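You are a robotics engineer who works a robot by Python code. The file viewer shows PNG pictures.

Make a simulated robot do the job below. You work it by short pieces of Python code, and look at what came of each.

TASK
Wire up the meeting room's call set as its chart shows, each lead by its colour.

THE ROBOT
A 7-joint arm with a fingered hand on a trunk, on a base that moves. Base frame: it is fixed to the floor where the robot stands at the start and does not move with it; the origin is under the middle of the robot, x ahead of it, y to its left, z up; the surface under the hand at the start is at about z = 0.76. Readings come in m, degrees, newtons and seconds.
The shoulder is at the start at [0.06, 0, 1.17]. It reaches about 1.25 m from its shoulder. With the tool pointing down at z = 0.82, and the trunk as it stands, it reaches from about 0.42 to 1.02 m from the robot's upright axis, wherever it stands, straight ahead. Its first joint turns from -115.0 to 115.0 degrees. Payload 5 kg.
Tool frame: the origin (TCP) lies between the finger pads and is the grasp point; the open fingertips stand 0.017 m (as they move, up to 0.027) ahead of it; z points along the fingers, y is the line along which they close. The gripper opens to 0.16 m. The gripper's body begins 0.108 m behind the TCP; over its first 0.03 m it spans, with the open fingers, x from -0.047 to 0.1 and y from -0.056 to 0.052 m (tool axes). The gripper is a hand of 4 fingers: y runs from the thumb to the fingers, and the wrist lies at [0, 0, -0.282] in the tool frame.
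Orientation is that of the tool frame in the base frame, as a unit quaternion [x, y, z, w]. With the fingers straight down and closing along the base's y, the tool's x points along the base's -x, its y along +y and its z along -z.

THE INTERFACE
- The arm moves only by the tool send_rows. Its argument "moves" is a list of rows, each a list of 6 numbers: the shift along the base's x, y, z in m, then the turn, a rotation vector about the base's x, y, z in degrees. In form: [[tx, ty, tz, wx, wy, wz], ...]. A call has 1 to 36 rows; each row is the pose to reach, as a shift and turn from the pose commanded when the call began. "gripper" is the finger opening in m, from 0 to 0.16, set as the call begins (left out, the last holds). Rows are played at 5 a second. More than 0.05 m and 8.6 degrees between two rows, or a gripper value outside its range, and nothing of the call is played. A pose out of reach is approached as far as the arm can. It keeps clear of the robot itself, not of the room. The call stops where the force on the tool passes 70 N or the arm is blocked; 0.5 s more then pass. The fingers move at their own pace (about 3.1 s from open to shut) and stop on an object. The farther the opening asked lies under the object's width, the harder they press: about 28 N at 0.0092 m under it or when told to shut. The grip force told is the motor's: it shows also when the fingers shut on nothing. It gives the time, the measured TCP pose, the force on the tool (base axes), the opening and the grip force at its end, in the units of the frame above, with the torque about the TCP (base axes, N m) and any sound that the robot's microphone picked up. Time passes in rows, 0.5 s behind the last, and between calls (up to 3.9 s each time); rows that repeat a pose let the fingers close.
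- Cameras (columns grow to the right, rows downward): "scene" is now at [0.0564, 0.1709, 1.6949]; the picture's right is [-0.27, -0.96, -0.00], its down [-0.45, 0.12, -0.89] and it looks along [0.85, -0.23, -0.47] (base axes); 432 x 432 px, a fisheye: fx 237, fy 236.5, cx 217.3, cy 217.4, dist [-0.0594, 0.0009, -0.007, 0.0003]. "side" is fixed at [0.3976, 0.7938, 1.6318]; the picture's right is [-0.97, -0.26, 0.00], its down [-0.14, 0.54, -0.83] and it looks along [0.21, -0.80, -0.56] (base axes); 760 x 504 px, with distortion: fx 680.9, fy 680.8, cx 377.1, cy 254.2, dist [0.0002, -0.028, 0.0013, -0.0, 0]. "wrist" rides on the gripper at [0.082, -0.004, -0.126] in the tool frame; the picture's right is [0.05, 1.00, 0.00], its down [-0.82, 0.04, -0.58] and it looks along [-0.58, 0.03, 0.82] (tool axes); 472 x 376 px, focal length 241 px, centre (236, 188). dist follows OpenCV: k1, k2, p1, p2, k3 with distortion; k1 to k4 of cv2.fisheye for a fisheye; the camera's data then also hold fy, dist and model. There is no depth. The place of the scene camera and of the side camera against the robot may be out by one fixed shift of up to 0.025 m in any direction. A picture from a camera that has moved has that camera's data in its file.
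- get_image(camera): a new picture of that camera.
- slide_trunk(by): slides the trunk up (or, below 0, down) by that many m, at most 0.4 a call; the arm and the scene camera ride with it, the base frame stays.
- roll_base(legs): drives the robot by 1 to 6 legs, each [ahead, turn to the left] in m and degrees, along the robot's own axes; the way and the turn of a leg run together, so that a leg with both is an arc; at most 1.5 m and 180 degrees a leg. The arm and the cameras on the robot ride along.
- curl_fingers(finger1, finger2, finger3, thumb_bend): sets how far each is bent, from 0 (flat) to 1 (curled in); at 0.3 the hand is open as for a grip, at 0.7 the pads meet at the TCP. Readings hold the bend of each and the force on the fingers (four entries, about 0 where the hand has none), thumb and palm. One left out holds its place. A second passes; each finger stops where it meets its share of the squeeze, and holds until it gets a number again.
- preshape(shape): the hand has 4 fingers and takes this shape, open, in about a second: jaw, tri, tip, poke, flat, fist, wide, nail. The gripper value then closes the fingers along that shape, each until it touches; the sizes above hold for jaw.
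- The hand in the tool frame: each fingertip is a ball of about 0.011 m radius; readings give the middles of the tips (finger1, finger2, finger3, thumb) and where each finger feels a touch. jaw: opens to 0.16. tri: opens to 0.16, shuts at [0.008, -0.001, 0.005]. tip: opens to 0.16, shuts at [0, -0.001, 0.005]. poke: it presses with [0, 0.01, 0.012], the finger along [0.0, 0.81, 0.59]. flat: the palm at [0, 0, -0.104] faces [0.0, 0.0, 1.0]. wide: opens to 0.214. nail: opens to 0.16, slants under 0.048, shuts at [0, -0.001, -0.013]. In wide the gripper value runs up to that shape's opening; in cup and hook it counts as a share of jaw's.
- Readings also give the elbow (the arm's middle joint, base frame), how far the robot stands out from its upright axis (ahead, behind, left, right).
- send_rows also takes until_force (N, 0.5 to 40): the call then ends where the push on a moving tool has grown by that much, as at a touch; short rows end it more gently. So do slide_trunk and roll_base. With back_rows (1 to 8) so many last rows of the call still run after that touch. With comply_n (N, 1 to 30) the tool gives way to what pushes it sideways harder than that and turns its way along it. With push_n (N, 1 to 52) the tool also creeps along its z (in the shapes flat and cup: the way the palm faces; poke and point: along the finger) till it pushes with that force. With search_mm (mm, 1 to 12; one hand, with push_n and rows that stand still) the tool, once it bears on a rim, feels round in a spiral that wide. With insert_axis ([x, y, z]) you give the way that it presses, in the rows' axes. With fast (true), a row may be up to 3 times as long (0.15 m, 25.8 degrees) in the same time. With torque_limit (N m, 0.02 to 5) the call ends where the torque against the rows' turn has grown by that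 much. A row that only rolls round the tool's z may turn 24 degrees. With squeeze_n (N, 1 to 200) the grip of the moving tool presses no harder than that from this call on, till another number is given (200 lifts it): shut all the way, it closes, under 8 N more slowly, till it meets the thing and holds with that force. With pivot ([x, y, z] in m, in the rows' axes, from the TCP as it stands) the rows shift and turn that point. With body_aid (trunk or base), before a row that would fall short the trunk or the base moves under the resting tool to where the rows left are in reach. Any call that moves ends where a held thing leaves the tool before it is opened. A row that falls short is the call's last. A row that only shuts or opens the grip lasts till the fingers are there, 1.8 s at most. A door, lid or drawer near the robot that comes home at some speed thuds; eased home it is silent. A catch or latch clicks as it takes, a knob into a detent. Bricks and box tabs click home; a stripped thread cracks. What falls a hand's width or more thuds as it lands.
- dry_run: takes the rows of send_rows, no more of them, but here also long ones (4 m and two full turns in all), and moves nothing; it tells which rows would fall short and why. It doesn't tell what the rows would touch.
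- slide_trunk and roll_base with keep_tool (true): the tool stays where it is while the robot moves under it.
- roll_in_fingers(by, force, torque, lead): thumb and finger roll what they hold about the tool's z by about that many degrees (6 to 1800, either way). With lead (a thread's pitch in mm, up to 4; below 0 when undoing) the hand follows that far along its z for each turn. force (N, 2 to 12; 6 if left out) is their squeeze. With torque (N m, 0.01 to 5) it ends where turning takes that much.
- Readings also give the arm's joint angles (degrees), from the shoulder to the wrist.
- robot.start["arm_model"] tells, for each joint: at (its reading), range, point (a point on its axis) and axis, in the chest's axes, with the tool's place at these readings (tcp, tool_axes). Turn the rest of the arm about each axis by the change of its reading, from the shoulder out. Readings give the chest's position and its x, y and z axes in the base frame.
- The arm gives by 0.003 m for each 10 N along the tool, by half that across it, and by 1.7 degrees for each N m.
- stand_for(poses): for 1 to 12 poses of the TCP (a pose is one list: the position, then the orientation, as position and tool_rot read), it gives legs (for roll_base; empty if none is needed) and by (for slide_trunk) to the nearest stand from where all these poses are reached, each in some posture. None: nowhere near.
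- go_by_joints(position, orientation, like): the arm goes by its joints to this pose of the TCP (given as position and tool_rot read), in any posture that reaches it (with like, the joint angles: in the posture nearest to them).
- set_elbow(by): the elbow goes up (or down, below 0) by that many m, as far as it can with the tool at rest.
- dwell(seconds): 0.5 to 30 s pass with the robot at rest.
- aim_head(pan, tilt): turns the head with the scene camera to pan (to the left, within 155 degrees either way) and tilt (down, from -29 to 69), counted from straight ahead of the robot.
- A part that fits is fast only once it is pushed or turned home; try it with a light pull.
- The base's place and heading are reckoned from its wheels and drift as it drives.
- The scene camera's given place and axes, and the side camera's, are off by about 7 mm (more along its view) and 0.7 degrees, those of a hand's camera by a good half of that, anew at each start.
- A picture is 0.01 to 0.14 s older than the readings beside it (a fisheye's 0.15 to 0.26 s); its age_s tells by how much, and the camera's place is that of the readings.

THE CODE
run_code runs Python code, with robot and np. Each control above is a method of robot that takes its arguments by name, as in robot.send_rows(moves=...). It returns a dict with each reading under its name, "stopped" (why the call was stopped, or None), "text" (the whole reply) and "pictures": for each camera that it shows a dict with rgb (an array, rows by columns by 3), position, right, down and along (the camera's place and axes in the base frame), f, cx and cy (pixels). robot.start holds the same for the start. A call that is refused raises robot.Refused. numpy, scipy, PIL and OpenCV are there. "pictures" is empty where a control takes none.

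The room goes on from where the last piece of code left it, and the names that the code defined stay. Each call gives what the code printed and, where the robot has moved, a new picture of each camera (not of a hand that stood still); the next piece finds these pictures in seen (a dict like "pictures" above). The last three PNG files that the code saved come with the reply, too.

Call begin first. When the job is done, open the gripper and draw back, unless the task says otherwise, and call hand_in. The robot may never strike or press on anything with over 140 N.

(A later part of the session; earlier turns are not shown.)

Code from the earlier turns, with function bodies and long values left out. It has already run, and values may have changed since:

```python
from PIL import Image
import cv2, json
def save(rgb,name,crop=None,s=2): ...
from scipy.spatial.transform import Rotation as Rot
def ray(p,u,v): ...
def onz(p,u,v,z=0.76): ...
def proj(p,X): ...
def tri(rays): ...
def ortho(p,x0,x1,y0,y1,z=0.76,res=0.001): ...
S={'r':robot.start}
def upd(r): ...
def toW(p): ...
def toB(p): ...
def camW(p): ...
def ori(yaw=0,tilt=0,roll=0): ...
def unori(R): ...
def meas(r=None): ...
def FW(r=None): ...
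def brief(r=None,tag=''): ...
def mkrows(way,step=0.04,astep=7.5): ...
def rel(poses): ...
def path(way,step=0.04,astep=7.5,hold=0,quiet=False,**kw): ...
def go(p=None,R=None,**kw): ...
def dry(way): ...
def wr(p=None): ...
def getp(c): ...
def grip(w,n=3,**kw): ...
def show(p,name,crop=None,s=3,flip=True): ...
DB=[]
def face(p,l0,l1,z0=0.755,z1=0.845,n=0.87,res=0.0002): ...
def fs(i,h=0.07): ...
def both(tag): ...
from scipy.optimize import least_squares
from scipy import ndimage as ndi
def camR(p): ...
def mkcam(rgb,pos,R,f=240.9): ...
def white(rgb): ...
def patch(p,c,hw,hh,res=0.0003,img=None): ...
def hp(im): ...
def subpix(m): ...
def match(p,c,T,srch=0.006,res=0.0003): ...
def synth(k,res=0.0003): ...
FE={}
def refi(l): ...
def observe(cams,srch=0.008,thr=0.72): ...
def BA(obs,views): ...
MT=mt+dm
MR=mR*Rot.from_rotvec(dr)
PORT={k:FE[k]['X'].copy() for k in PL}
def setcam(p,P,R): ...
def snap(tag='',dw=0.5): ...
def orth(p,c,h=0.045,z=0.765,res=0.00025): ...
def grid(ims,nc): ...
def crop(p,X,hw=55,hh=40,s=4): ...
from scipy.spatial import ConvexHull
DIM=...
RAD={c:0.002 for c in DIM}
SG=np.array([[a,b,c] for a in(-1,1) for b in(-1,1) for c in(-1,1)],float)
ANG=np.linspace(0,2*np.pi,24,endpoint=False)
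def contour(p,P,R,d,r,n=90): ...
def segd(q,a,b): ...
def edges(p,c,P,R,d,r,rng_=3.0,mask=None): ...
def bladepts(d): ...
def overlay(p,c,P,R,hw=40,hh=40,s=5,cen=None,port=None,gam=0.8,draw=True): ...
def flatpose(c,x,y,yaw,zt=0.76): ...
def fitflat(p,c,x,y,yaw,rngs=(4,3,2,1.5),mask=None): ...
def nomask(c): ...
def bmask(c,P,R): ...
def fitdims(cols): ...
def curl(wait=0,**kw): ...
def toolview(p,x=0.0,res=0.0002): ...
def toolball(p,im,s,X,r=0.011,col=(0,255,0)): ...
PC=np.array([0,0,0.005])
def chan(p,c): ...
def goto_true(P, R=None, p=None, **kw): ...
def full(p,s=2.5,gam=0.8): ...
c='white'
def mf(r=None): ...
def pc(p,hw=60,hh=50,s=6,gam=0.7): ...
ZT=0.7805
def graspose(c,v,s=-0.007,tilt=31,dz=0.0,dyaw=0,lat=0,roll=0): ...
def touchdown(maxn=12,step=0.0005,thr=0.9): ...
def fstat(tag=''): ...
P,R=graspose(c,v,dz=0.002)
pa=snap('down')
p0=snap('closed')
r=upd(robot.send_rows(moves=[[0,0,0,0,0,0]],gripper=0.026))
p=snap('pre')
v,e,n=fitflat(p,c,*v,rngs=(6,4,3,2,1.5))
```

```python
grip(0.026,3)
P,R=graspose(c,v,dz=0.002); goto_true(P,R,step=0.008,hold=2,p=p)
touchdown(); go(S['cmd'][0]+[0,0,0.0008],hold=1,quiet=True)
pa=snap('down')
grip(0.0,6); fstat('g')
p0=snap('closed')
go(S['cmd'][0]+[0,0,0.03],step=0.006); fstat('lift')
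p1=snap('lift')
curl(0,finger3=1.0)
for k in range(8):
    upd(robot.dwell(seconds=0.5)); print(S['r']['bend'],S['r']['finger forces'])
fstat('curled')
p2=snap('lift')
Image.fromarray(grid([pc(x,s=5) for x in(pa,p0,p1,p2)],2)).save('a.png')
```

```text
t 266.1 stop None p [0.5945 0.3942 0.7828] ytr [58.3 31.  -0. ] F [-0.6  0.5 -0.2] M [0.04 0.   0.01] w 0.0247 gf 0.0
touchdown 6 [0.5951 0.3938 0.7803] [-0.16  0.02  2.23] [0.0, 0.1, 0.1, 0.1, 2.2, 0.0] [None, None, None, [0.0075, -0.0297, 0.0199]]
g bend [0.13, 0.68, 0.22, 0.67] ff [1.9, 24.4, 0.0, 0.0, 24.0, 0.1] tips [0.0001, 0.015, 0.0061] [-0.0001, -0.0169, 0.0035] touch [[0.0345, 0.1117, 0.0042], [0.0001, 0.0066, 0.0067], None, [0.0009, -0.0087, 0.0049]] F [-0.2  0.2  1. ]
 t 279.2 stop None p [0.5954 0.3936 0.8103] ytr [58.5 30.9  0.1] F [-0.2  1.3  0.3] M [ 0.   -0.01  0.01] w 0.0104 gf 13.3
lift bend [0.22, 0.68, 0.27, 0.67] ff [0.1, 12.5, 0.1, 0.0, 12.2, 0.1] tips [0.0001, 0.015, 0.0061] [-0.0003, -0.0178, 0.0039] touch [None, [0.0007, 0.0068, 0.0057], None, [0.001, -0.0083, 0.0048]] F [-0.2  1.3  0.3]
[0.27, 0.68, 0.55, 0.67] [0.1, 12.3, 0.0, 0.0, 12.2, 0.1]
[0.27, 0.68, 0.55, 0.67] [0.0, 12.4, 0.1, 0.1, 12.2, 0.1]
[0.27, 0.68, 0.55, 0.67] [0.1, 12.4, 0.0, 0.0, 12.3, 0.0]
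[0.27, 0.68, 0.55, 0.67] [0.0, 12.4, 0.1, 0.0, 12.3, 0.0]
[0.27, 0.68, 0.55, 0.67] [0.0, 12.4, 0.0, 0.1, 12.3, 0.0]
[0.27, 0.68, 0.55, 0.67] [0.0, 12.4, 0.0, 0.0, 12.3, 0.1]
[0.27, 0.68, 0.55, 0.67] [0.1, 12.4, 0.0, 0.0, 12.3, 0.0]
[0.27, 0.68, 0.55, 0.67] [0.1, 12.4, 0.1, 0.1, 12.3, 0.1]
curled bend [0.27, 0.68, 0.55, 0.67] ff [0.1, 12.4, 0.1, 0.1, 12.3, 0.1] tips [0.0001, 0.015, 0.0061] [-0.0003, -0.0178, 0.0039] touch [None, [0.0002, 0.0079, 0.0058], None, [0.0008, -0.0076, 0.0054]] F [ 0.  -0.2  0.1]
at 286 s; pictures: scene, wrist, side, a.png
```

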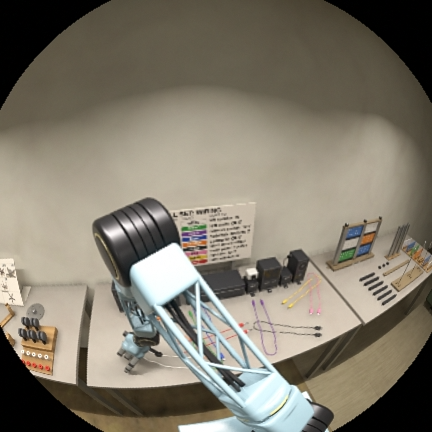

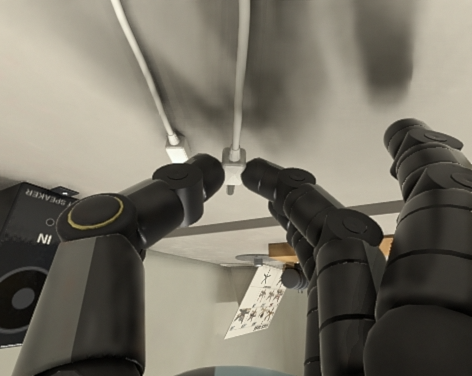

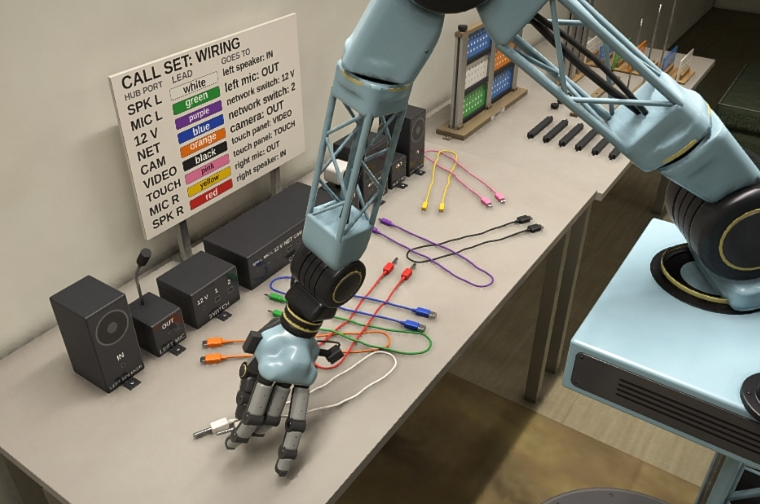

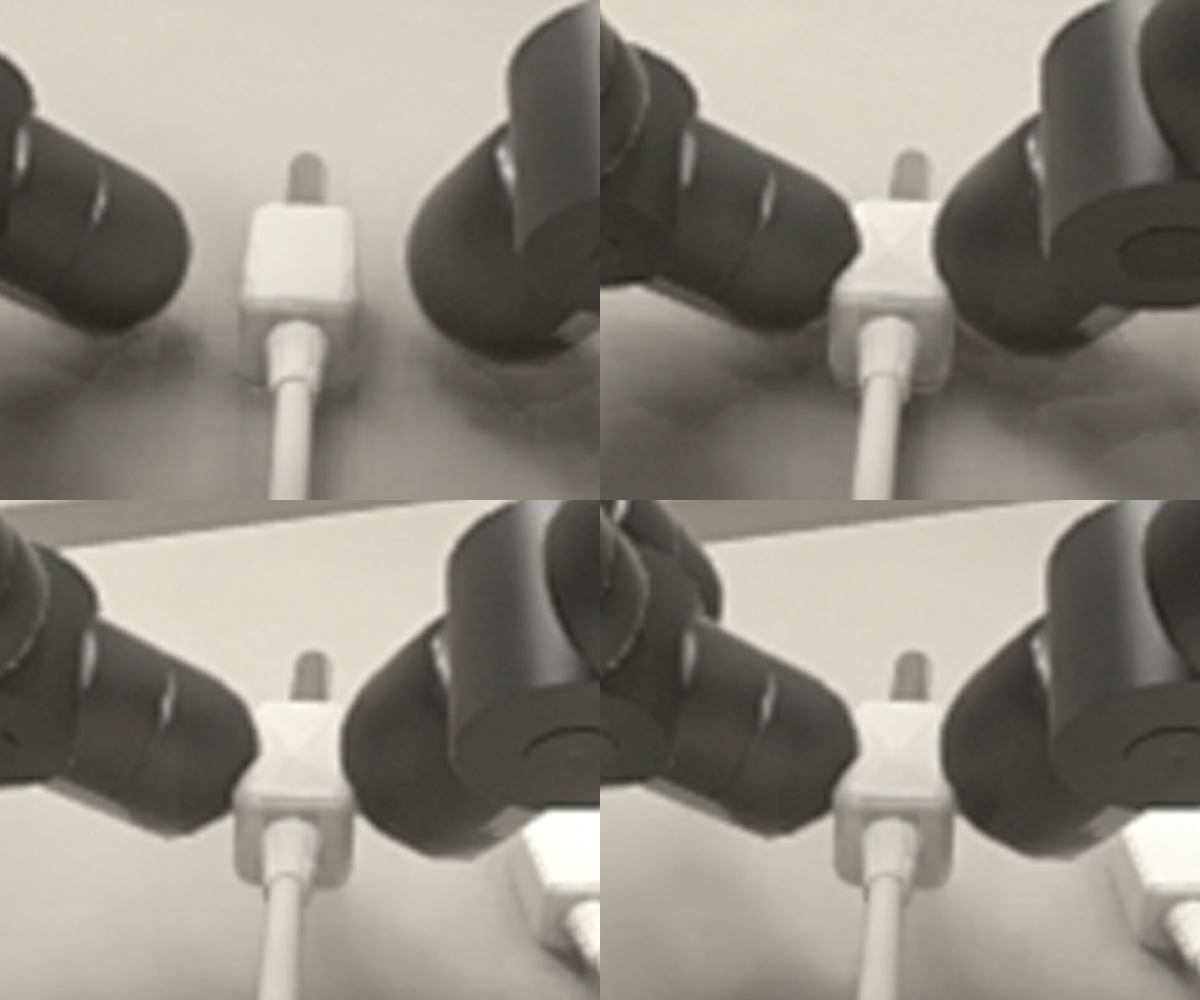

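```python
for k in range(4):
    curl(0,finger3=1.0,finger1=0.0); print(S['r']['time'],S['r']['bend'],S['r']['finger forces'])
upd(robot.dwell(seconds=1)); fstat('curled')
p3=snap('lift')
Image.fromarray(grid([pc(x,s=5) for x in(p2,p3)],2)).save('a.png')
```

```text
286.7 [0.0, 0.68, 0.75, 0.67] [0.0, 12.4, 0.0, 0.1, 12.4, 0.0]
287.7 [0.0, 0.68, 0.84, 0.67] [0.0, 12.4, 0.0, 0.0, 12.3, 0.0]
288.6 [0.0, 0.68, 0.89, 0.67] [0.0, 12.4, 0.0, 0.1, 12.3, 0.0]
289.5 [0.0, 0.68, 0.94, 0.67] [0.0, 12.4, 0.1, 0.0, 12.2, 0.0]
curled bend [0.0, 0.68, 0.94, 0.67] ff [0.0, 12.4, 0.0, 0.0, 12.4, 0.0] tips [0.0001, 0.015, 0.0061] [-0.0003, -0.0178, 0.0039] touch [None, [0.0, 0.0075, 0.0064], None, [0.0011, -0.0086, 0.0047]] F [ 0.4 -0.2 -0.3]
at 291 s; pictures: scene, wrist, side, a.png
```

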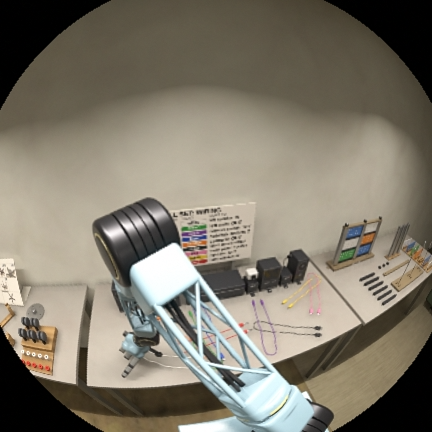

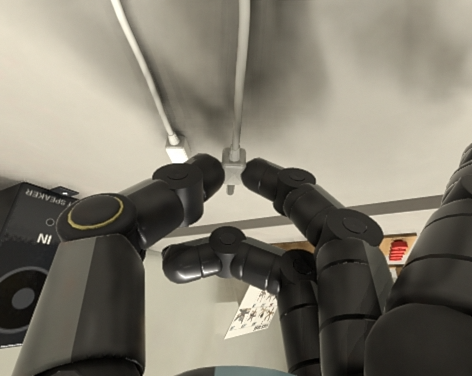

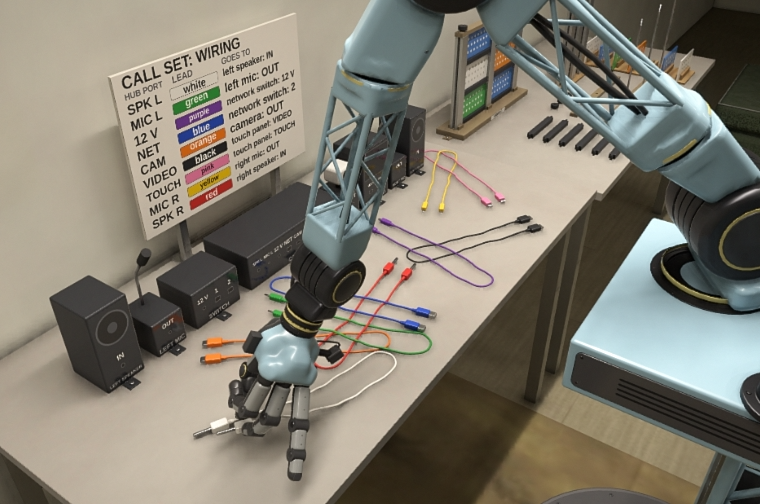

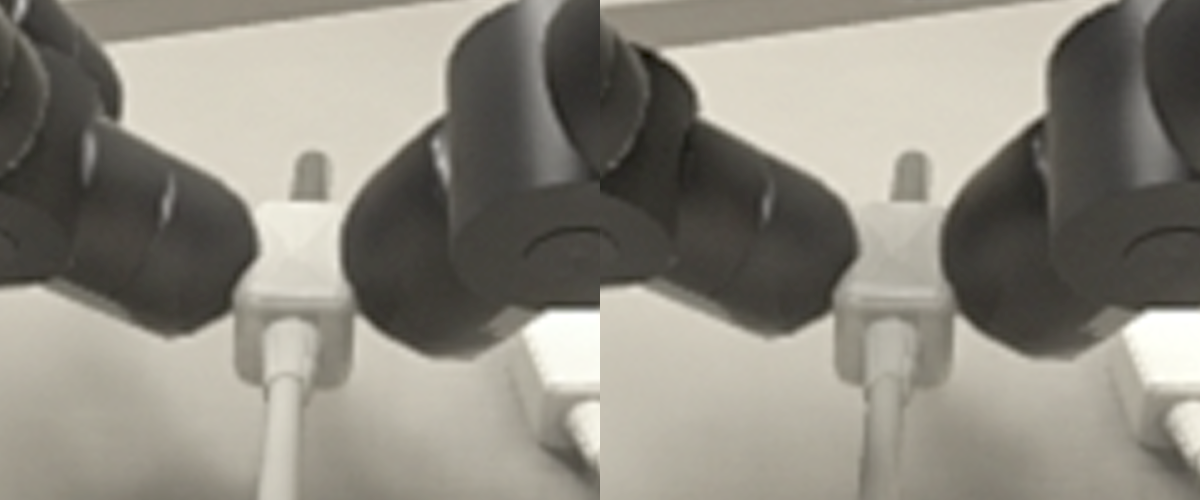

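```python
def curl3():
    for k in range(9):
        curl(0,finger3=1.0,finger1=0.0)
        if S['r']['bend'][2]>=0.99: break
    fstat('curl3')
def hullsph(p,C,r,n=None,ds=0.7):
    v=C-p['position']; v/=np.linalg.norm(v,axis=1)[:,None]
    a=np.cross(v,p['right']); a/=np.linalg.norm(a,axis=1)[:,None]; b=np.cross(v,a); r=np.broadcast_to(r,(len(C),))
    pts=(C[:,None]+r[:,None,None]*(np.cos(ANG)[None,:,None]*a[:,None]+np.sin(ANG)[None,:,None]*b[:,None])).reshape(-1,3)
    uv=proj(p,pts); h=ConvexHull(uv).vertices; h=np.r_[h,h[0]]
    s=np.r_[0,np.cumsum(np.linalg.norm(np.diff(uv[h],axis=0),axis=1))]; t=np.linspace(0,s[-1],n or max(12,int(s[-1]/ds)),endpoint=False)
    X3=np.array([np.interp(t,s,pts[h,k]) for k in range(3)]).T; q=proj(p,X3)
    tg=np.roll(q,-1,0)-np.roll(q,1,0); tg/=np.linalg.norm(tg,axis=1)[:,None]; nr=np.c_[tg[:,1],-tg[:,0]]
    if ((q-q.mean(0))*nr).sum()<0: nr=-nr
    return q,nr,X3
def inside(q,poly,m=0.0):
    poly=poly.astype(np.float32).reshape(-1,1,2)
    return np.array([cv2.pointPolygonTest(poly,(float(a),float(b)),True)>-m for a,b in q])
def parts(c):
    d=DIM[c]; r=RAD[c]; body=(SG*(np.array(d[:3])/2-r)-[d[0]/2,0,0],r)
    if d[6]: rb=d[4]/2; blade=(np.array([[0,0,0],[d[3]-rb*(0.8 if c!='purple' else 0.75),0,0]]),rb)
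    else: rb=0.0012; blade=(SG*(np.array(d[3:6])/2-rb)+[d[3]/2,0,0],rb)
    rel_=(np.array([[-d[0],0,0],[-d[0]-0.012,0,0],[-d[0]-0.03,0,-0.002]]),np.array([0.0042,0.0034,0.003]))
    return body,blade,rel_
def fingerpolys(p):
    P,R=p['pose']; f=np.array(p['tips'][1]); t=np.array(p['tips'][3]); f[0]=t[0]=0
    return [hullsph(p,P+R.apply([f,f+[0,0.0185,-0.021]]),0.0108,40)[0],hullsph(p,P+R.apply([t,t+[0,-0.009,-0.0226]]),np.array([0.0128,0.0135]),40)[0]]
def findedge(img,q,nr,rg,signed=True):
    ts=np.arange(-rg-0.5,rg+0.51,0.25); pts=q[:,None]+ts[None,:,None]*nr[:,None]
    pr=ndi.map_coordinates(img,[pts[...,1],pts[...,0]],order=3,mode='nearest'); g=pr[:,:-4]-pr[:,4:]; tt=ts[2:-2]
    if not signed: g=abs(g)
    j=np.clip((g*np.exp(-0.5*(tt/rg)**2)).argmax(1),1,len(tt)-2); ii=np.arange(len(j))
    den=g[ii,j-1]-2*g[ii,j]+g[ii,j+1]; off=np.clip(0.5*(g[ii,j-1]-g[ii,j+1])/np.where(den<-1e-6,den,-1e9),-1,1)
    return q+(tt[j]+0.25*off)[:,None]*nr,g[ii,j]
def fit6(p,c,G0,G=None,sig=(0.0007,0.002,0.0005,4,4,5),rngs=(3,2,1.5,1.5),useblade=True,piv=None,occl=True):
    # G=(P,R): plug pose in the tool frame; prior G0, pivot at the pinch
    Pt_,Rt_=p['pose']; piv=G0[1].inv().apply(PC-G0[0]) if piv is None else piv
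    def mk(x):
        R=G0[1]*Rot.from_rotvec(x[3:],degrees=True); return G0[0]+G0[1].apply(piv+x[:3])-R.apply(piv),R
    x=np.zeros(6)
    if G is not None:
        x[3:]=(G0[1].inv()*G[1]).as_rotvec(degrees=True); x[:3]=G0[1].inv().apply(G[0]+G[1].apply(piv)-G0[0])-piv
    fp=fingerpolys(p) if occl else []; body,blade,rl=parts(c); lum=p['rgb'].astype(np.float32).mean(2); ch=chan(p,c)
    for rg in rngs:
        g=mk(x); P=Pt_+Rt_.apply(g[0]); R=Rt_*g[1]
        B=hullsph(p,P+R.apply(body[0]),body[1],ds=1.0); L=hullsph(p,P+R.apply(blade[0]),blade[1],ds=0.7); C=hullsph(p,P+R.apply(rl[0]),rl[1],30)
        ok=~inside(B[0],C[0],1.2)
        if c in('white','black'): ok&=~inside(B[0],L[0],0.7)
        for f in fp: ok&=~inside(B[0],f,1.5)
        e,gm=findedge(ch,B[0],B[1],rg,c!='white'); ok&=gm>6
        E=[e[ok]];N=[B[1][ok]];XL=[R.inv().apply(B[2][ok]-P)]; nb=ok.sum()
        if useblade:
            ok=~inside(L[0],B[0],1.3)
            for f in fp: ok&=~inside(L[0],f,1.5)
            e,gm=findedge(lum,L[0],L[1],rg,False); ok&=gm>8
            E.append(e[ok]);N.append(L[1][ok]);XL.append(R.inv().apply(L[2][ok]-P))
        E,N,XL=np.vstack(E),np.vstack(N),np.vstack(XL)
        def f(z):
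            g=mk(z); return np.r_[((proj(p,Pt_+Rt_.apply(g[0]+g[1].apply(XL)))-E)*N).sum(1)/0.4,z/np.array(sig)]
        def rho(z):
            n=len(E); o=np.zeros((3,len(z))); o[0]=z; o[1]=1; k=(rg/1.5)**2
            o[0,:n]=k*np.log1p(z[:n]/k); o[1,:n]=1/(1+z[:n]/k); o[2,:n]=-1/k/(1+z[:n]/k)**2; return o
        s=least_squares(f,x,loss=rho,x_scale=[.001]*3+[2]*3); x=s.x
    print('fit6 d(mm)',(x[:3]*1000).round(2),'rot(r,p,y)',x[3:].round(1),'res',np.median(abs(s.fun[:-6])*0.4).round(2),'n',nb,len(E)-nb)
    return mk(x)
def ov(p,c,G,hw=40,hh=40,s=8,port=None,gam=0.7,draw=True,world=False):
    P,R=G if world else (p['pose'][0]+p['pose'][1].apply(G[0]),p['pose'][1]*G[1])
    cen=P-R.apply([0.006,0,0]); im=overlay(p,c,P,R,hw,hh,s,cen,port,gam,False); u,v=proj(p,cen)[0]
    if draw:
        body,blade,_=parts(c); B=hullsph(p,P+R.apply(body[0]),body[1],ds=2.0)[0]; L=hullsph(p,P+R.apply(blade[0]),blade[1],ds=1.3)[0]; L=L[~inside(L,B)]
        for q,col in((B,(0,255,255)),(L,(0,255,0))):
            for x in np.round((np.array([u+hw,v+hh])-q)*s*16).astype(int): cv2.circle(im,(int(x[0]),int(x[1])),16,col,-1,cv2.LINE_AA,4)
    return im
def intool(p,P,R): return p['pose'][1].inv().apply(P-p['pose'][0]),p['pose'][1].inv()*R
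def setz(p,z):
    P,R=p['pose']; P=P.copy(); P[2]=z; setcam(p,P,R)
def loc(p,verbose=True):
    for it,sr in enumerate((0.005,0.0025)):
        ob=observe({0:p},sr,0.75)
        if len(ob)<2: print('loc: too few',len(ob)); return p
        Xs=np.array([FE[o[1]]['X'] for o in ob]); uv=np.array([o[2] for o in ob]); P0,R0_=p['tcp']
        def f(x):
            R=Rot.from_rotvec(x[3:])*R0_; Xc=(R*MR).inv().apply(Xs-(P0+x[:3]+R.apply(MT)))
            return np.r_[((240.9*Xc[:,:2]/Xc[:,2:]+[236,188]-uv)/0.15).ravel(),x[:3]/0.0006,x[3:]/0.001]
        s=least_squares(f,np.zeros(6),loss='soft_l1',f_scale=2,x_scale=0.001); setcam(p,P0+s.x[:3],Rot.from_rotvec(s.x[3:])*R0_)
    if verbose: print('loc',len(ob),'shift',(s.x[:3]*1000).round(2),'res',np.median(abs(s.fun[:-6])*.15).round(2),[o[1] for o in ob])
    return p
setz(pa,ZT+0.0003); va,e,n=fitflat(pa,c,*v); print(va,e,n)
G0=intool(pa,*flatpose(c,*va))
Ga=fit6(pa,c,G0); Gb=fit6(p1,c,G0)
curl3()
def toolfor(G,port,gap,c,roll=0,off=(0,0),yaw=0,pitch=0):
    Rp=Rot.from_euler('ZYX',[-0.24+yaw,-pitch,roll],degrees=True); tip=PORT[port]+np.array([-gap,off[0]+gap*0.0042,off[1]])
    Pp=tip-Rp.apply([DIM[c][3],0,0]); R=Rp*G[1].inv(); return Pp-R.apply(G[0]),R
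P,R=toolfor(Gb,'LS',0.11,c)
path([(S['cmd'][0]+[0,0,0.03],S['cmd'][1]),(P+[0,0,0.02],R),(P,R)],step=0.015,astep=5)
p=snap('hold'); loc(p); G=fit6(p,c,G0,Gb); fstat()
Image.fromarray(grid([ov(pa,c,Ga,30,35),ov(p1,c,Gb,30,35),ov(p,c,G,30,35)],3)).save('a.png')
```

```text
[ 0.6086  0.4147 56.5865] 0.34840940008603094 56
fit6 d(mm) [ 0.84 -0.17 -0.49] rot(r,p,y) [-1.3  0.1  1.6] res 0.26 n 73 34
fit6 d(mm) [-1.18 -0.29  0.09] rot(r,p,y) [ 0.6 -0.5  0.3] res 0.13 n 36 36
curl3 bend [0.0, 0.68, 0.99, 0.67] ff [0.1, 12.4, 0.1, 0.0, 12.3, 0.1] tips [0.0001, 0.015, 0.0061] [-0.0003, -0.0178, 0.0039] touch [None, [0.0002, 0.007, 0.0059], None, [0.001, -0.0081, 0.0046]] F [-0.1 -0.1 -0.1]
 t 295.5 stop None p [0.7032 0.4201 0.8148] ytr [ 1.5 30.7 -0.3] F [-0.8 -0.6 -0.2] M [ 0.03 -0.02 -0.01] w 0.1337 gf 11.8
loc 4 shift [-0.74 -0.37 -0.87] res 0.06 ['LS', 'N0_-1', 'N0_1', 'N2_1']
fit6 d(mm) [-1.3  -0.36 -0.17] rot(r,p,y) [ 0.9 -2.2  0.3] res 0.22 n 36 38
 bend [0.0, 0.68, 0.99, 0.67] ff [0.0, 12.1, 0.0, 0.0, 11.8, 0.0] tips [0.0001, 0.015, 0.0061] [-0.0003, -0.0178, 0.0039] touch [None, [-0.0002, 0.0073, 0.0055], None, [0.0007, -0.0081, 0.005]] F [ 0.2  0.2 -0.4]
at 296 s; pictures: scene, wrist, side, a.png
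```

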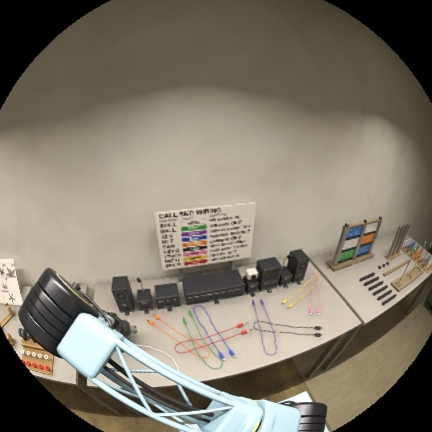

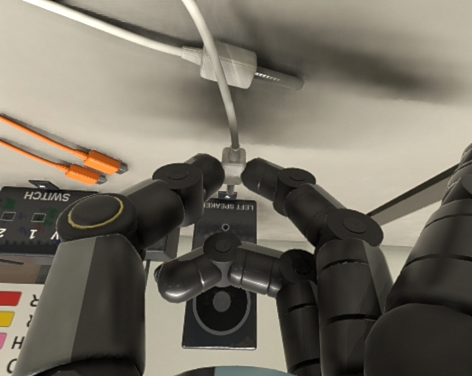

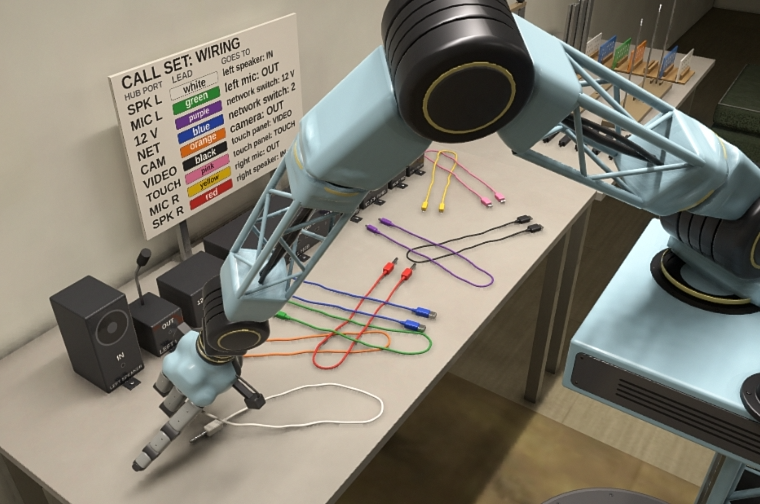

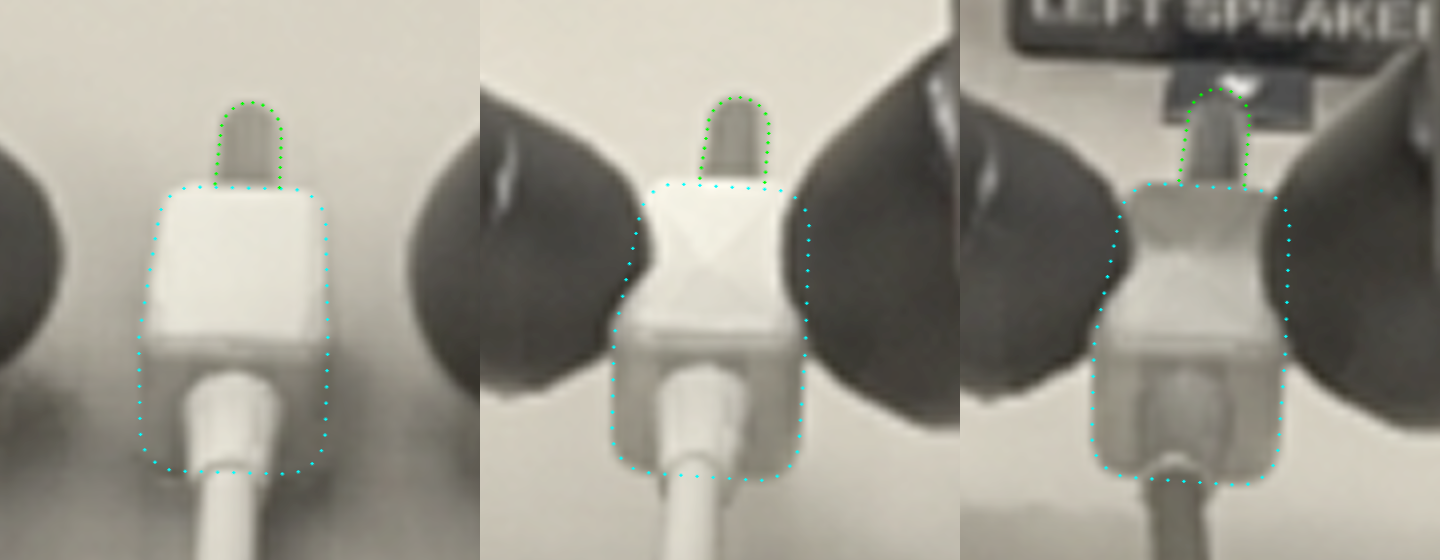

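```python
G=Gb
def tiperr(p,G,port,c):
    P=p['pose'][0]+p['pose'][1].apply(G[0]); R=p['pose'][1]*G[1]
    e=P+R.apply([DIM[c][3],0,0])-PORT[port]; print('tip-port mm',(e*1000).round(2),'ypr',(R.as_euler('ZYX',degrees=True)*[1,-1,1]).round(1)); return e
def approach(G,port,gap,c,**kw):
    P,R=toolfor(G,port,gap,c,**kw); goto_true(P,R,step=0.008,astep=3,hold=1,quiet=True); p=snap('app'); loc(p); tiperr(p,G,port,c); return p
pA=approach(G,'LS',0.025,c)
pB=approach(G,'LS',0.008,c)
pC=approach(G,'LS',0.003,c); brief()
Image.fromarray(grid([ov(x,c,G,30,45,port='LS',draw=d) for x,d in((pA,1),(pB,0),(pC,0))],3)).save('a.png')
```

```text
loc 4 shift [ 0.11 -0.35  0.51] res 0.04 ['LS', 'L_LS', 'N1_-1', 'N1_1']
tip-port mm [-24.4    0.01  -0.79] ypr [-0.1  0.2  0.1]
loc 3 shift [ 0.18 -0.02  0.59] res 0.03 ['L_LS', 'N1_-1', 'N1_1']
tip-port mm [-8.85 -1.44 -0.05] ypr [-0.6 -0.5 -0.3]
loc 3 shift [ 0.21 -0.21 -0.06] res 0.04 ['L_LS', 'N1_-1', 'N1_1']
tip-port mm [-2.91  1.46 -0.56] ypr [-0.2  0.2  0. ]
 t 302.1 stop None p [0.8115 0.4206 0.8137] ytr [ 1.5 30.4 -0.4] F [-0.4  0.2 -0.4] M [-0.01  0.02  0.02] w 0.1337 gf 11.9
at 302 s; pictures: scene, wrist, side, a.png
```

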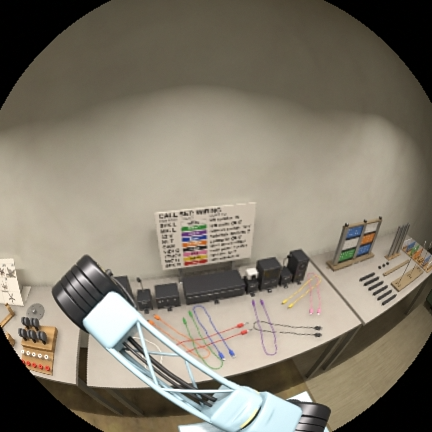

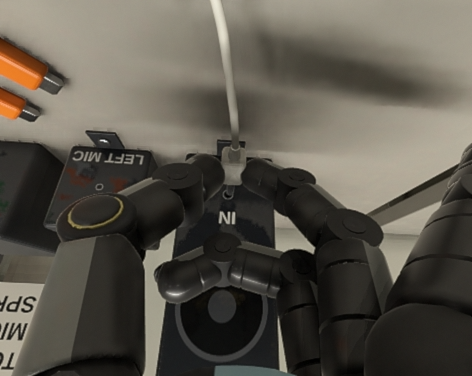

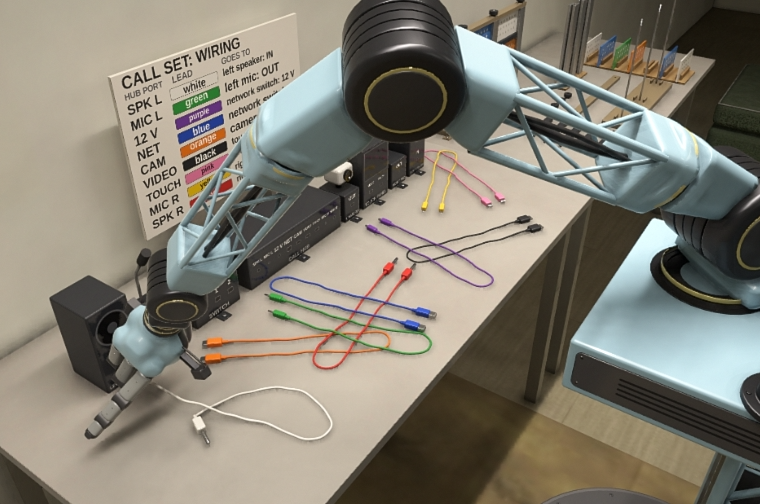

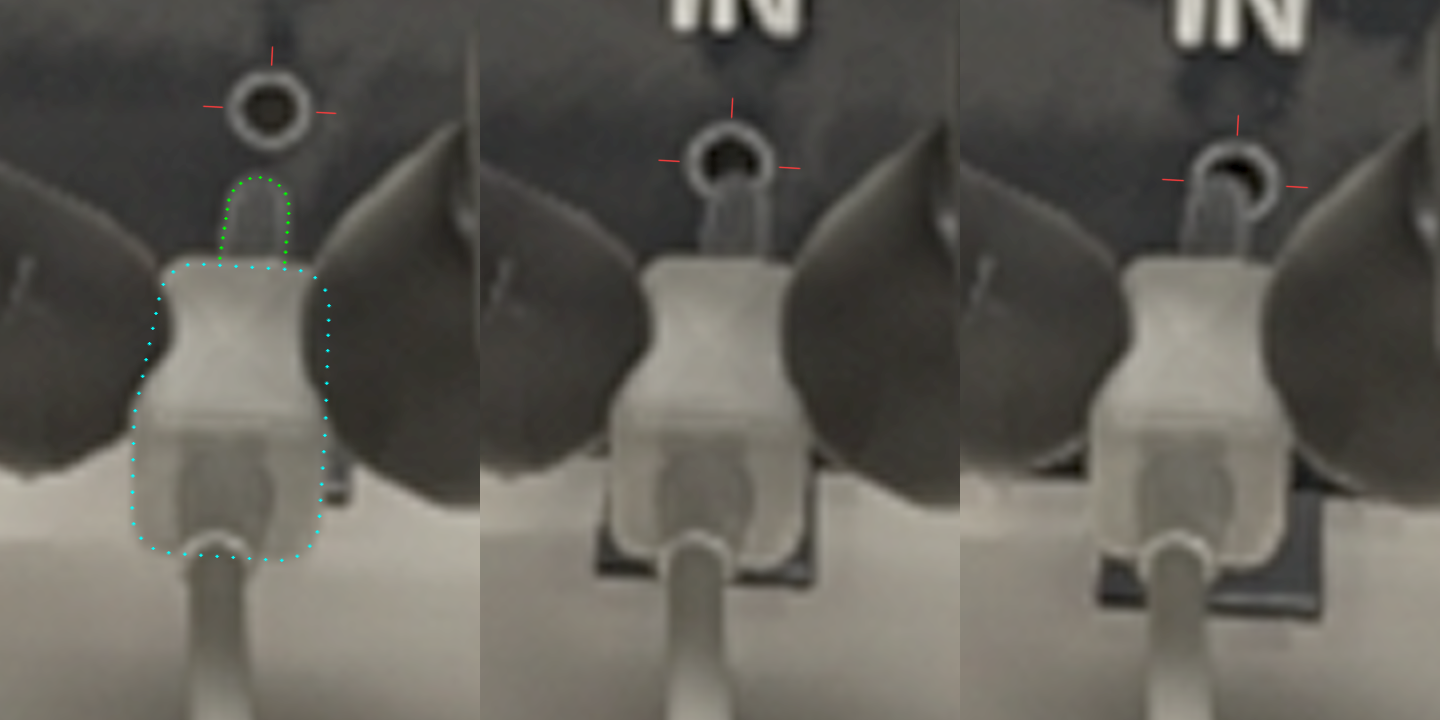

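```python
def nudge(G,port,gap,c,off=(0,0),tol=0.0003,n=5,gain=0.85):
    p=DB[-1]
    for k in range(n):
        P=p['pose'][0]+p['pose'][1].apply(G[0]); R=p['pose'][1]*G[1]
        e=P+R.apply([DIM[c][3],0,0])-PORT[port]-[-gap,off[0],off[1]]
        if abs(e[1])<tol and abs(e[2])<tol and abs(e[0])<0.001: break
        go(S['cmd'][0]-gain*e,step=0.005,hold=1,quiet=True); p=snap('app'); loc(p,False); tiperr(p,G,port,c)
    return p
pD=nudge(G,'LS',0.002,c); brief()
Image.fromarray(ov(pD,c,G,30,45,port='LS',draw=0)).save('a.png')
```

```text
tip-port mm [-1.97  0.5   0.09] ypr [-0.2  0.2 -0. ]
tip-port mm [-2.05 -0.27 -0.36] ypr [-0.2  0.1 -0.1]
tip-port mm [-2.08 -0.25 -0.37] ypr [-0.2  0.1 -0.1]
tip-port mm [-2.42  0.07  0.53] ypr [-0.1  0.2 -0. ]
tip-port mm [-2.43  0.04  0.5 ] ypr [-0.1  0.2 -0. ]
 t 307.1 stop None p [0.8107 0.4189 0.8137] ytr [ 1.5 30.4 -0.4] F [ 0.1 -1.1 -0.6] M [-0.01 -0.01  0.  ] w 0.1337 gf 12.4
at 307 s; pictures: scene, wrist, side, a.png
```

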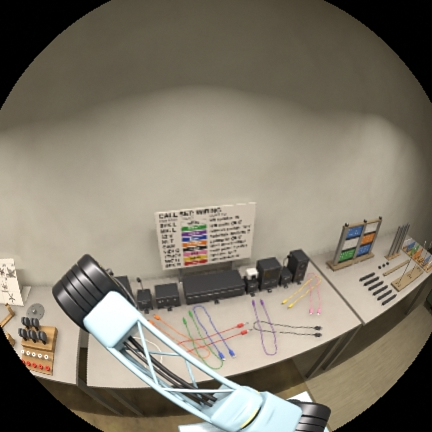

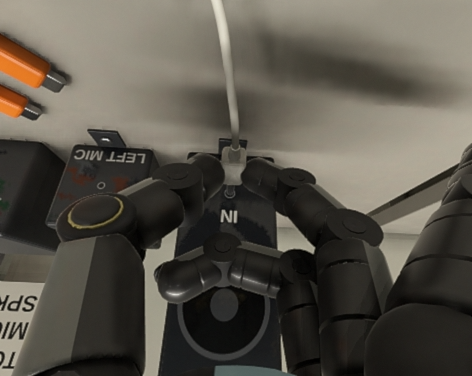

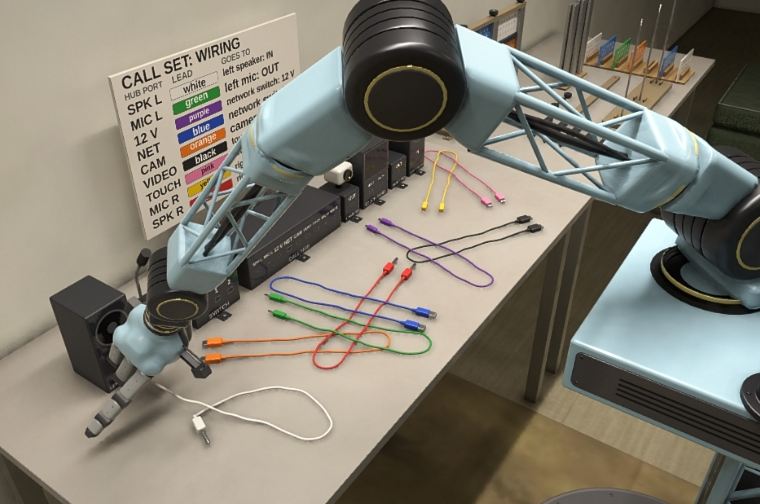

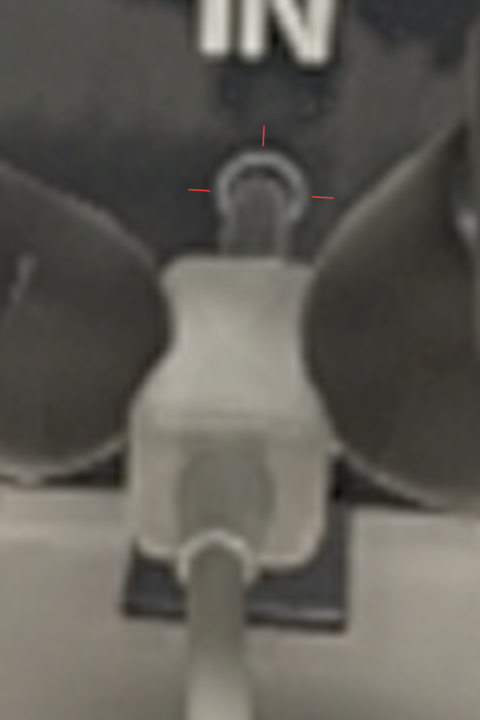

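```python
AX=np.array([1,-0.0042,0.])
def sound(r):
    return [l for l in r['text'].split('\n') if any(w in l.lower() for w in('sound','click','thud','heard','crack'))]
def push(dist,step=0.0015,fmax=6,G=None,port=None,c=None,comply=0.0):
    n=int(round(dist/step)); 
    for k in range(n):
        f=mf(); d=AX*step
        if comply and k: d=d+comply*np.array([0,f[1],f[2]])*(np.hypot(f[1],f[2])>1.0)
        r=go(S['cmd'][0]+d,hold=3,quiet=True); f=mf(); snd=sound(r)
        e=''
        if G is not None:
            P,R=meas(); e=((P+R.apply(G[0]+G[1].apply([DIM[c][3],0,0]))-PORT[port])*1000).round(1)
        print(k,'tip',e,'F',f.round(1),'ff',r['finger forces'],snd or '')
        if -f[0]>fmax or np.hypot(f[1],f[2])>fmax or r['stopped']: return False
    return True
ok=push(0.012,0.0015,6,G,'LS',c)
p=snap('in'); loc(p); tiperr(p,G,'LS',c)
Image.fromarray(ov(p,c,G,30,45,port='LS',draw=1)).save('a.png')
```

```text
0 tip [-1.   0.1 -0.8] F [-0.2 -0.4 -0.1] ff [0.0, 12.2, 0.1, 0.0, 11.9, 0.0] 
1 tip [0.5 0.5 1. ] F [ 0.1  0.1 -0.4] ff [0.1, 12.1, 0.0, 0.0, 12.0, 0.0] 
2 tip [ 3.2 -0.4  0.9] F [-0.1  0.5 -0.2] ff [0.1, 12.1, 0.0, 0.0, 11.9, 0.0] 
3 tip [2.3 0.9 0.4] F [-0.2  0.2 -0.4] ff [0.0, 12.3, 0.1, 0.0, 11.8, 0.0] 
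4 tip [ 5.3 -0.1 -0.5] F [-0.3  0.1 -0.6] ff [0.0, 12.2, 0.0, 0.1, 11.6, 0.1] 
5 tip [ 7.3 -0.4 -0.1] F [-0.1  0.3  0.1] ff [0.0, 12.2, 0.0, 0.1, 11.7, 0.0] 
6 tip [ 8.3 -0.2 -0.7] F [-0.3  0.1 -0.7] ff [0.1, 12.1, 0.0, 0.1, 11.8, 0.0] 
7 tip [ 9.8  0.4 -0.8] F [-0.3  0.2 -0.4] ff [0.0, 12.0, 0.0, 0.0, 11.8, 0.0] 
loc 3 shift [ 0.22 -0.38  0.51] res 0.06 ['L_LS', 'N1_-1', 'N1_1']
tip-port mm [10.03 -0.22  0.62] ypr [-0.1  0.2  0.1]
at 315 s; pictures: scene, wrist, side, a.png
```

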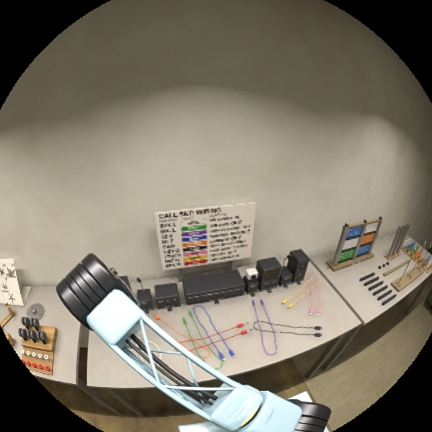

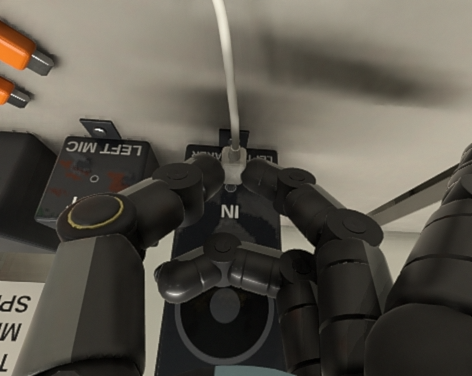

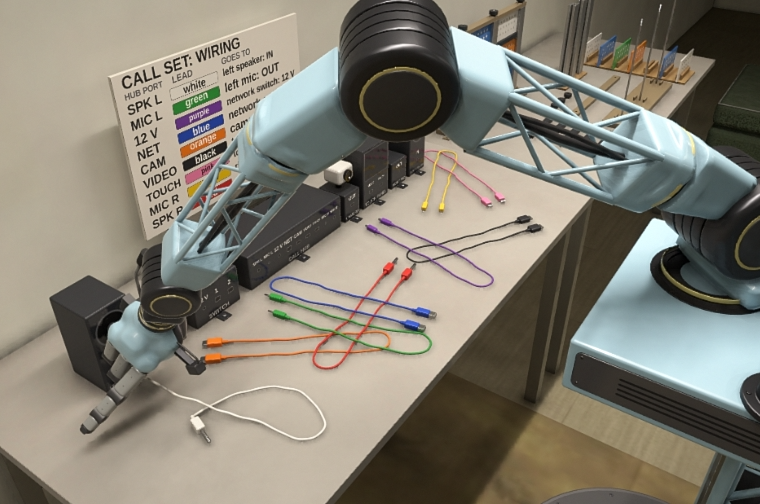

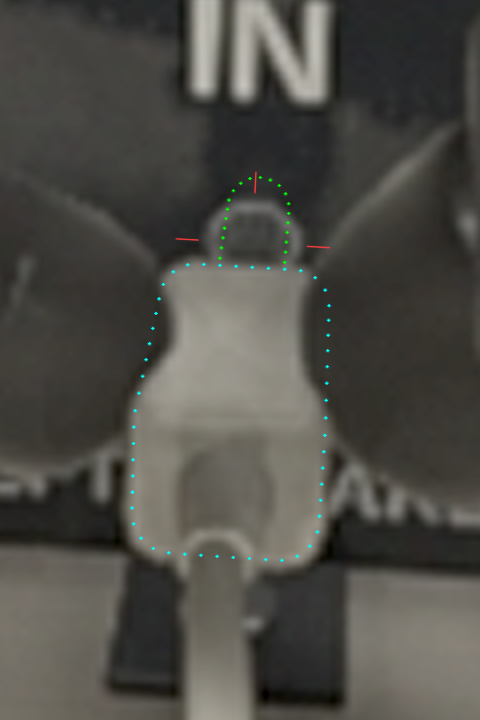

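```python
ok=push(0.010,0.0025,6,G,'LS',c)
if ok: ok=push(0.014,0.001,9,G,'LS',c)
print(S['r']['text'])
p=snap('in'); loc(p); tiperr(p,G,'LS',c)
Image.fromarray(ov(p,c,G,30,45,port='LS',draw=1)).save('a.png')
```

```text
0 tip [12.5  0.   0.4] F [-2.   0.1 -0.5] ff [0.0, 12.2, 0.0, 0.1, 11.8, 0.0] 
1 tip [14.1  0.4  0.4] F [-6.3  0.3 -0.5] ff [0.1, 12.5, 0.0, 0.0, 12.1, 0.0] 
time: 316.6
position: [1.0151, 0.0813, 0.8146]
tool_rot: [0.152, 0.953, -0.045, 0.258]
contact_force: [-5.8, 1.4, 0.0]
mean force: [-5.83, 2.39, -0.52]
moment: [0.05, 0.05, 0.01]
gripper_width: 0.1337
grasp_force: 11.7
shape: fingers
bend: [0.0, 0.68, 0.99, 0.67]
finger forces: [0.1, 12.5, 0.0, 0.0, 12.1, 0.0]
fingertips: [[0.0302, 0.1268, -0.0164], [0.0001, 0.015, 0.0061], [-0.0301, -0.0258, -0.0498], [-0.0003, -0.0178, 0.0039]]
touch: [-, [0.0005, 0.0079, 0.0063], -, [0.0011, -0.0083, 0.0047]]
joint angles: [-47.1, 59.2, -20.2, 86.7, -7.5, 11.6, -44.4]
elbow: [0.5566, 0.1379, 1.3918]
joints allow a turn about the tool's z of: [280.0, -180.0]
trunk travel left (down, up): [-0.525, 0.465]
robot x, y, heading: [0.0938, -0.0342, -19.7]
stands out: [0.852, 0.31, 0.56, 0.35]
chest position: [0.0958, -0.0352, 1.1697]
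chest axes: [[0.9413, -0.3375, 0.0002], [0.3375, 0.9413, -0.0003], [0.0, 0.0003, 1.0]]
head pan, tilt: [-15.4, 27.7]
loc 3 shift [0.28 0.12 0.03] res 0.05 ['L_LS', 'N1_-1', 'N1_1']
tip-port mm [13.54 -0.31  0.65] ypr [-0.2 -0.1 -0. ]
at 317 s; pictures: scene, wrist, side, a.png
```

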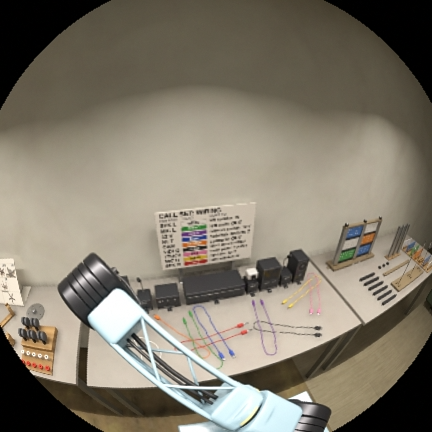

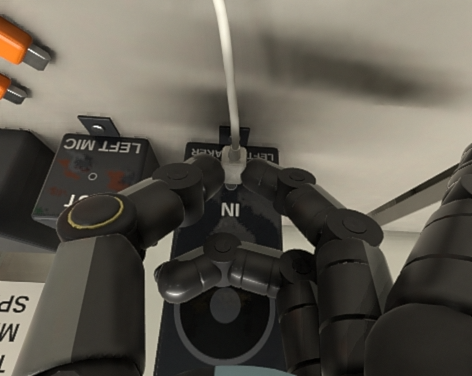

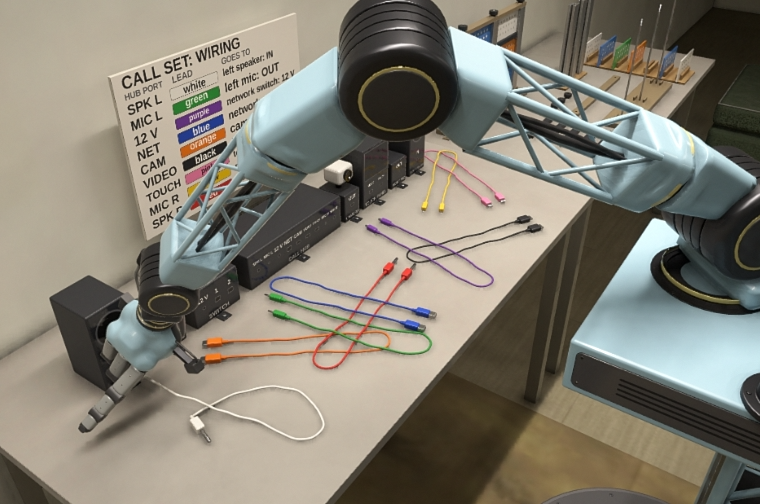

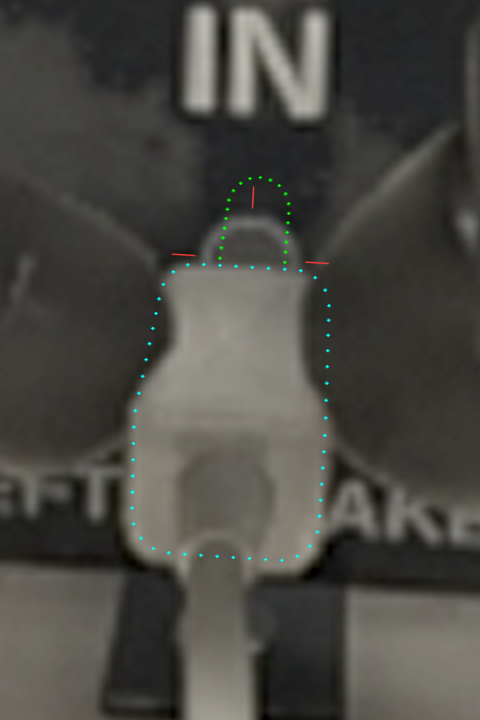

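```python
ok=push(0.012,0.001,12,G,'LS',c)
p=snap('in'); loc(p); tiperr(p,G,'LS',c); fstat()
Image.fromarray(ov(p,c,G,30,45,port='LS',draw=1)).save('a.png')
```

```text
0 tip [15.1 -0.4  0. ] F [-5.3  0.  -0.1] ff [0.1, 12.5, 0.0, 0.0, 12.4, 0.0] 
1 tip [15.3 -0.6  0.2] F [-5.3  0.  -1.1] ff [0.0, 12.6, 0.0, 0.0, 12.2, 0.0] 
2 tip [15.5 -0.4 -0.3] F [-6.7  0.6 -1. ] ff [0.0, 12.7, 0.0, 0.1, 11.9, 0.0] 
3 tip [17.5 -0.2 -1.5] F [-4.9  0.3 -0.3] ff [0.0, 12.7, 0.1, 0.0, 12.1, 0.0] 
4 tip [17.7 -0.2 -1.3] F [-5.4  0.4 -0.8] ff [0.0, 12.8, 0.1, 0.1, 11.8, 0.0] 
5 tip [19.1 -0.3 -0.6] F [-6.1  1.  -0.7] ff [0.1, 12.9, 0.1, 0.0, 11.3, 0.0] 
6 tip [19.3 -0.2 -0.6] F [-8.3  1.2 -1.2] ff [0.0, 12.9, 0.0, 0.1, 11.3, 0.0] 
7 tip [18.9 -0.9 -0.9] F [-9.   0.2 -1.7] ff [0.0, 12.6, 0.0, 0.0, 12.1, 0.0] 
8 tip [19.4 -0.7 -0.7] F [-11.   -0.4  -1.5] ff [0.0, 12.7, 0.2, 0.1, 12.6, 0.1] 
9 tip [19.4 -0.7 -0.8] F [-11.   -0.4  -1.3] ff [0.0, 12.6, 0.0, 0.1, 12.6, 0.0] 
10 tip [21.9  0.4 -0.3] F [-11.   -0.   -0.6] ff [0.1, 13.0, 0.0, 0.1, 12.3, 0.1] 
11 tip [22.8  0.7 -1.2] F [-13.   -0.3  -0.7] ff [0.0, 13.2, 0.0, 0.0, 13.3, 0.0] 
loc 4 shift [ 0.1  -0.03  0.76] res 0.05 ['L_LS', 'L_LM', 'N1_-1', 'N1_1']
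tip-port mm [22.43 -0.   -0.36] ypr [-0.2 -0.1 -0. ]
 bend [0.0, 0.68, 0.99, 0.67] ff [0.0, 13.2, 0.0, 0.0, 13.2, 0.0] tips [0.0001, 0.015, 0.0061] [-0.0003, -0.0178, 0.0039] touch [None, [-0.0006, 0.007, 0.006], None, [0.001, -0.008, 0.0059]] F [-12.3  -0.4  -0.5]
at 328 s; pictures: scene, wrist, side, a.png
```

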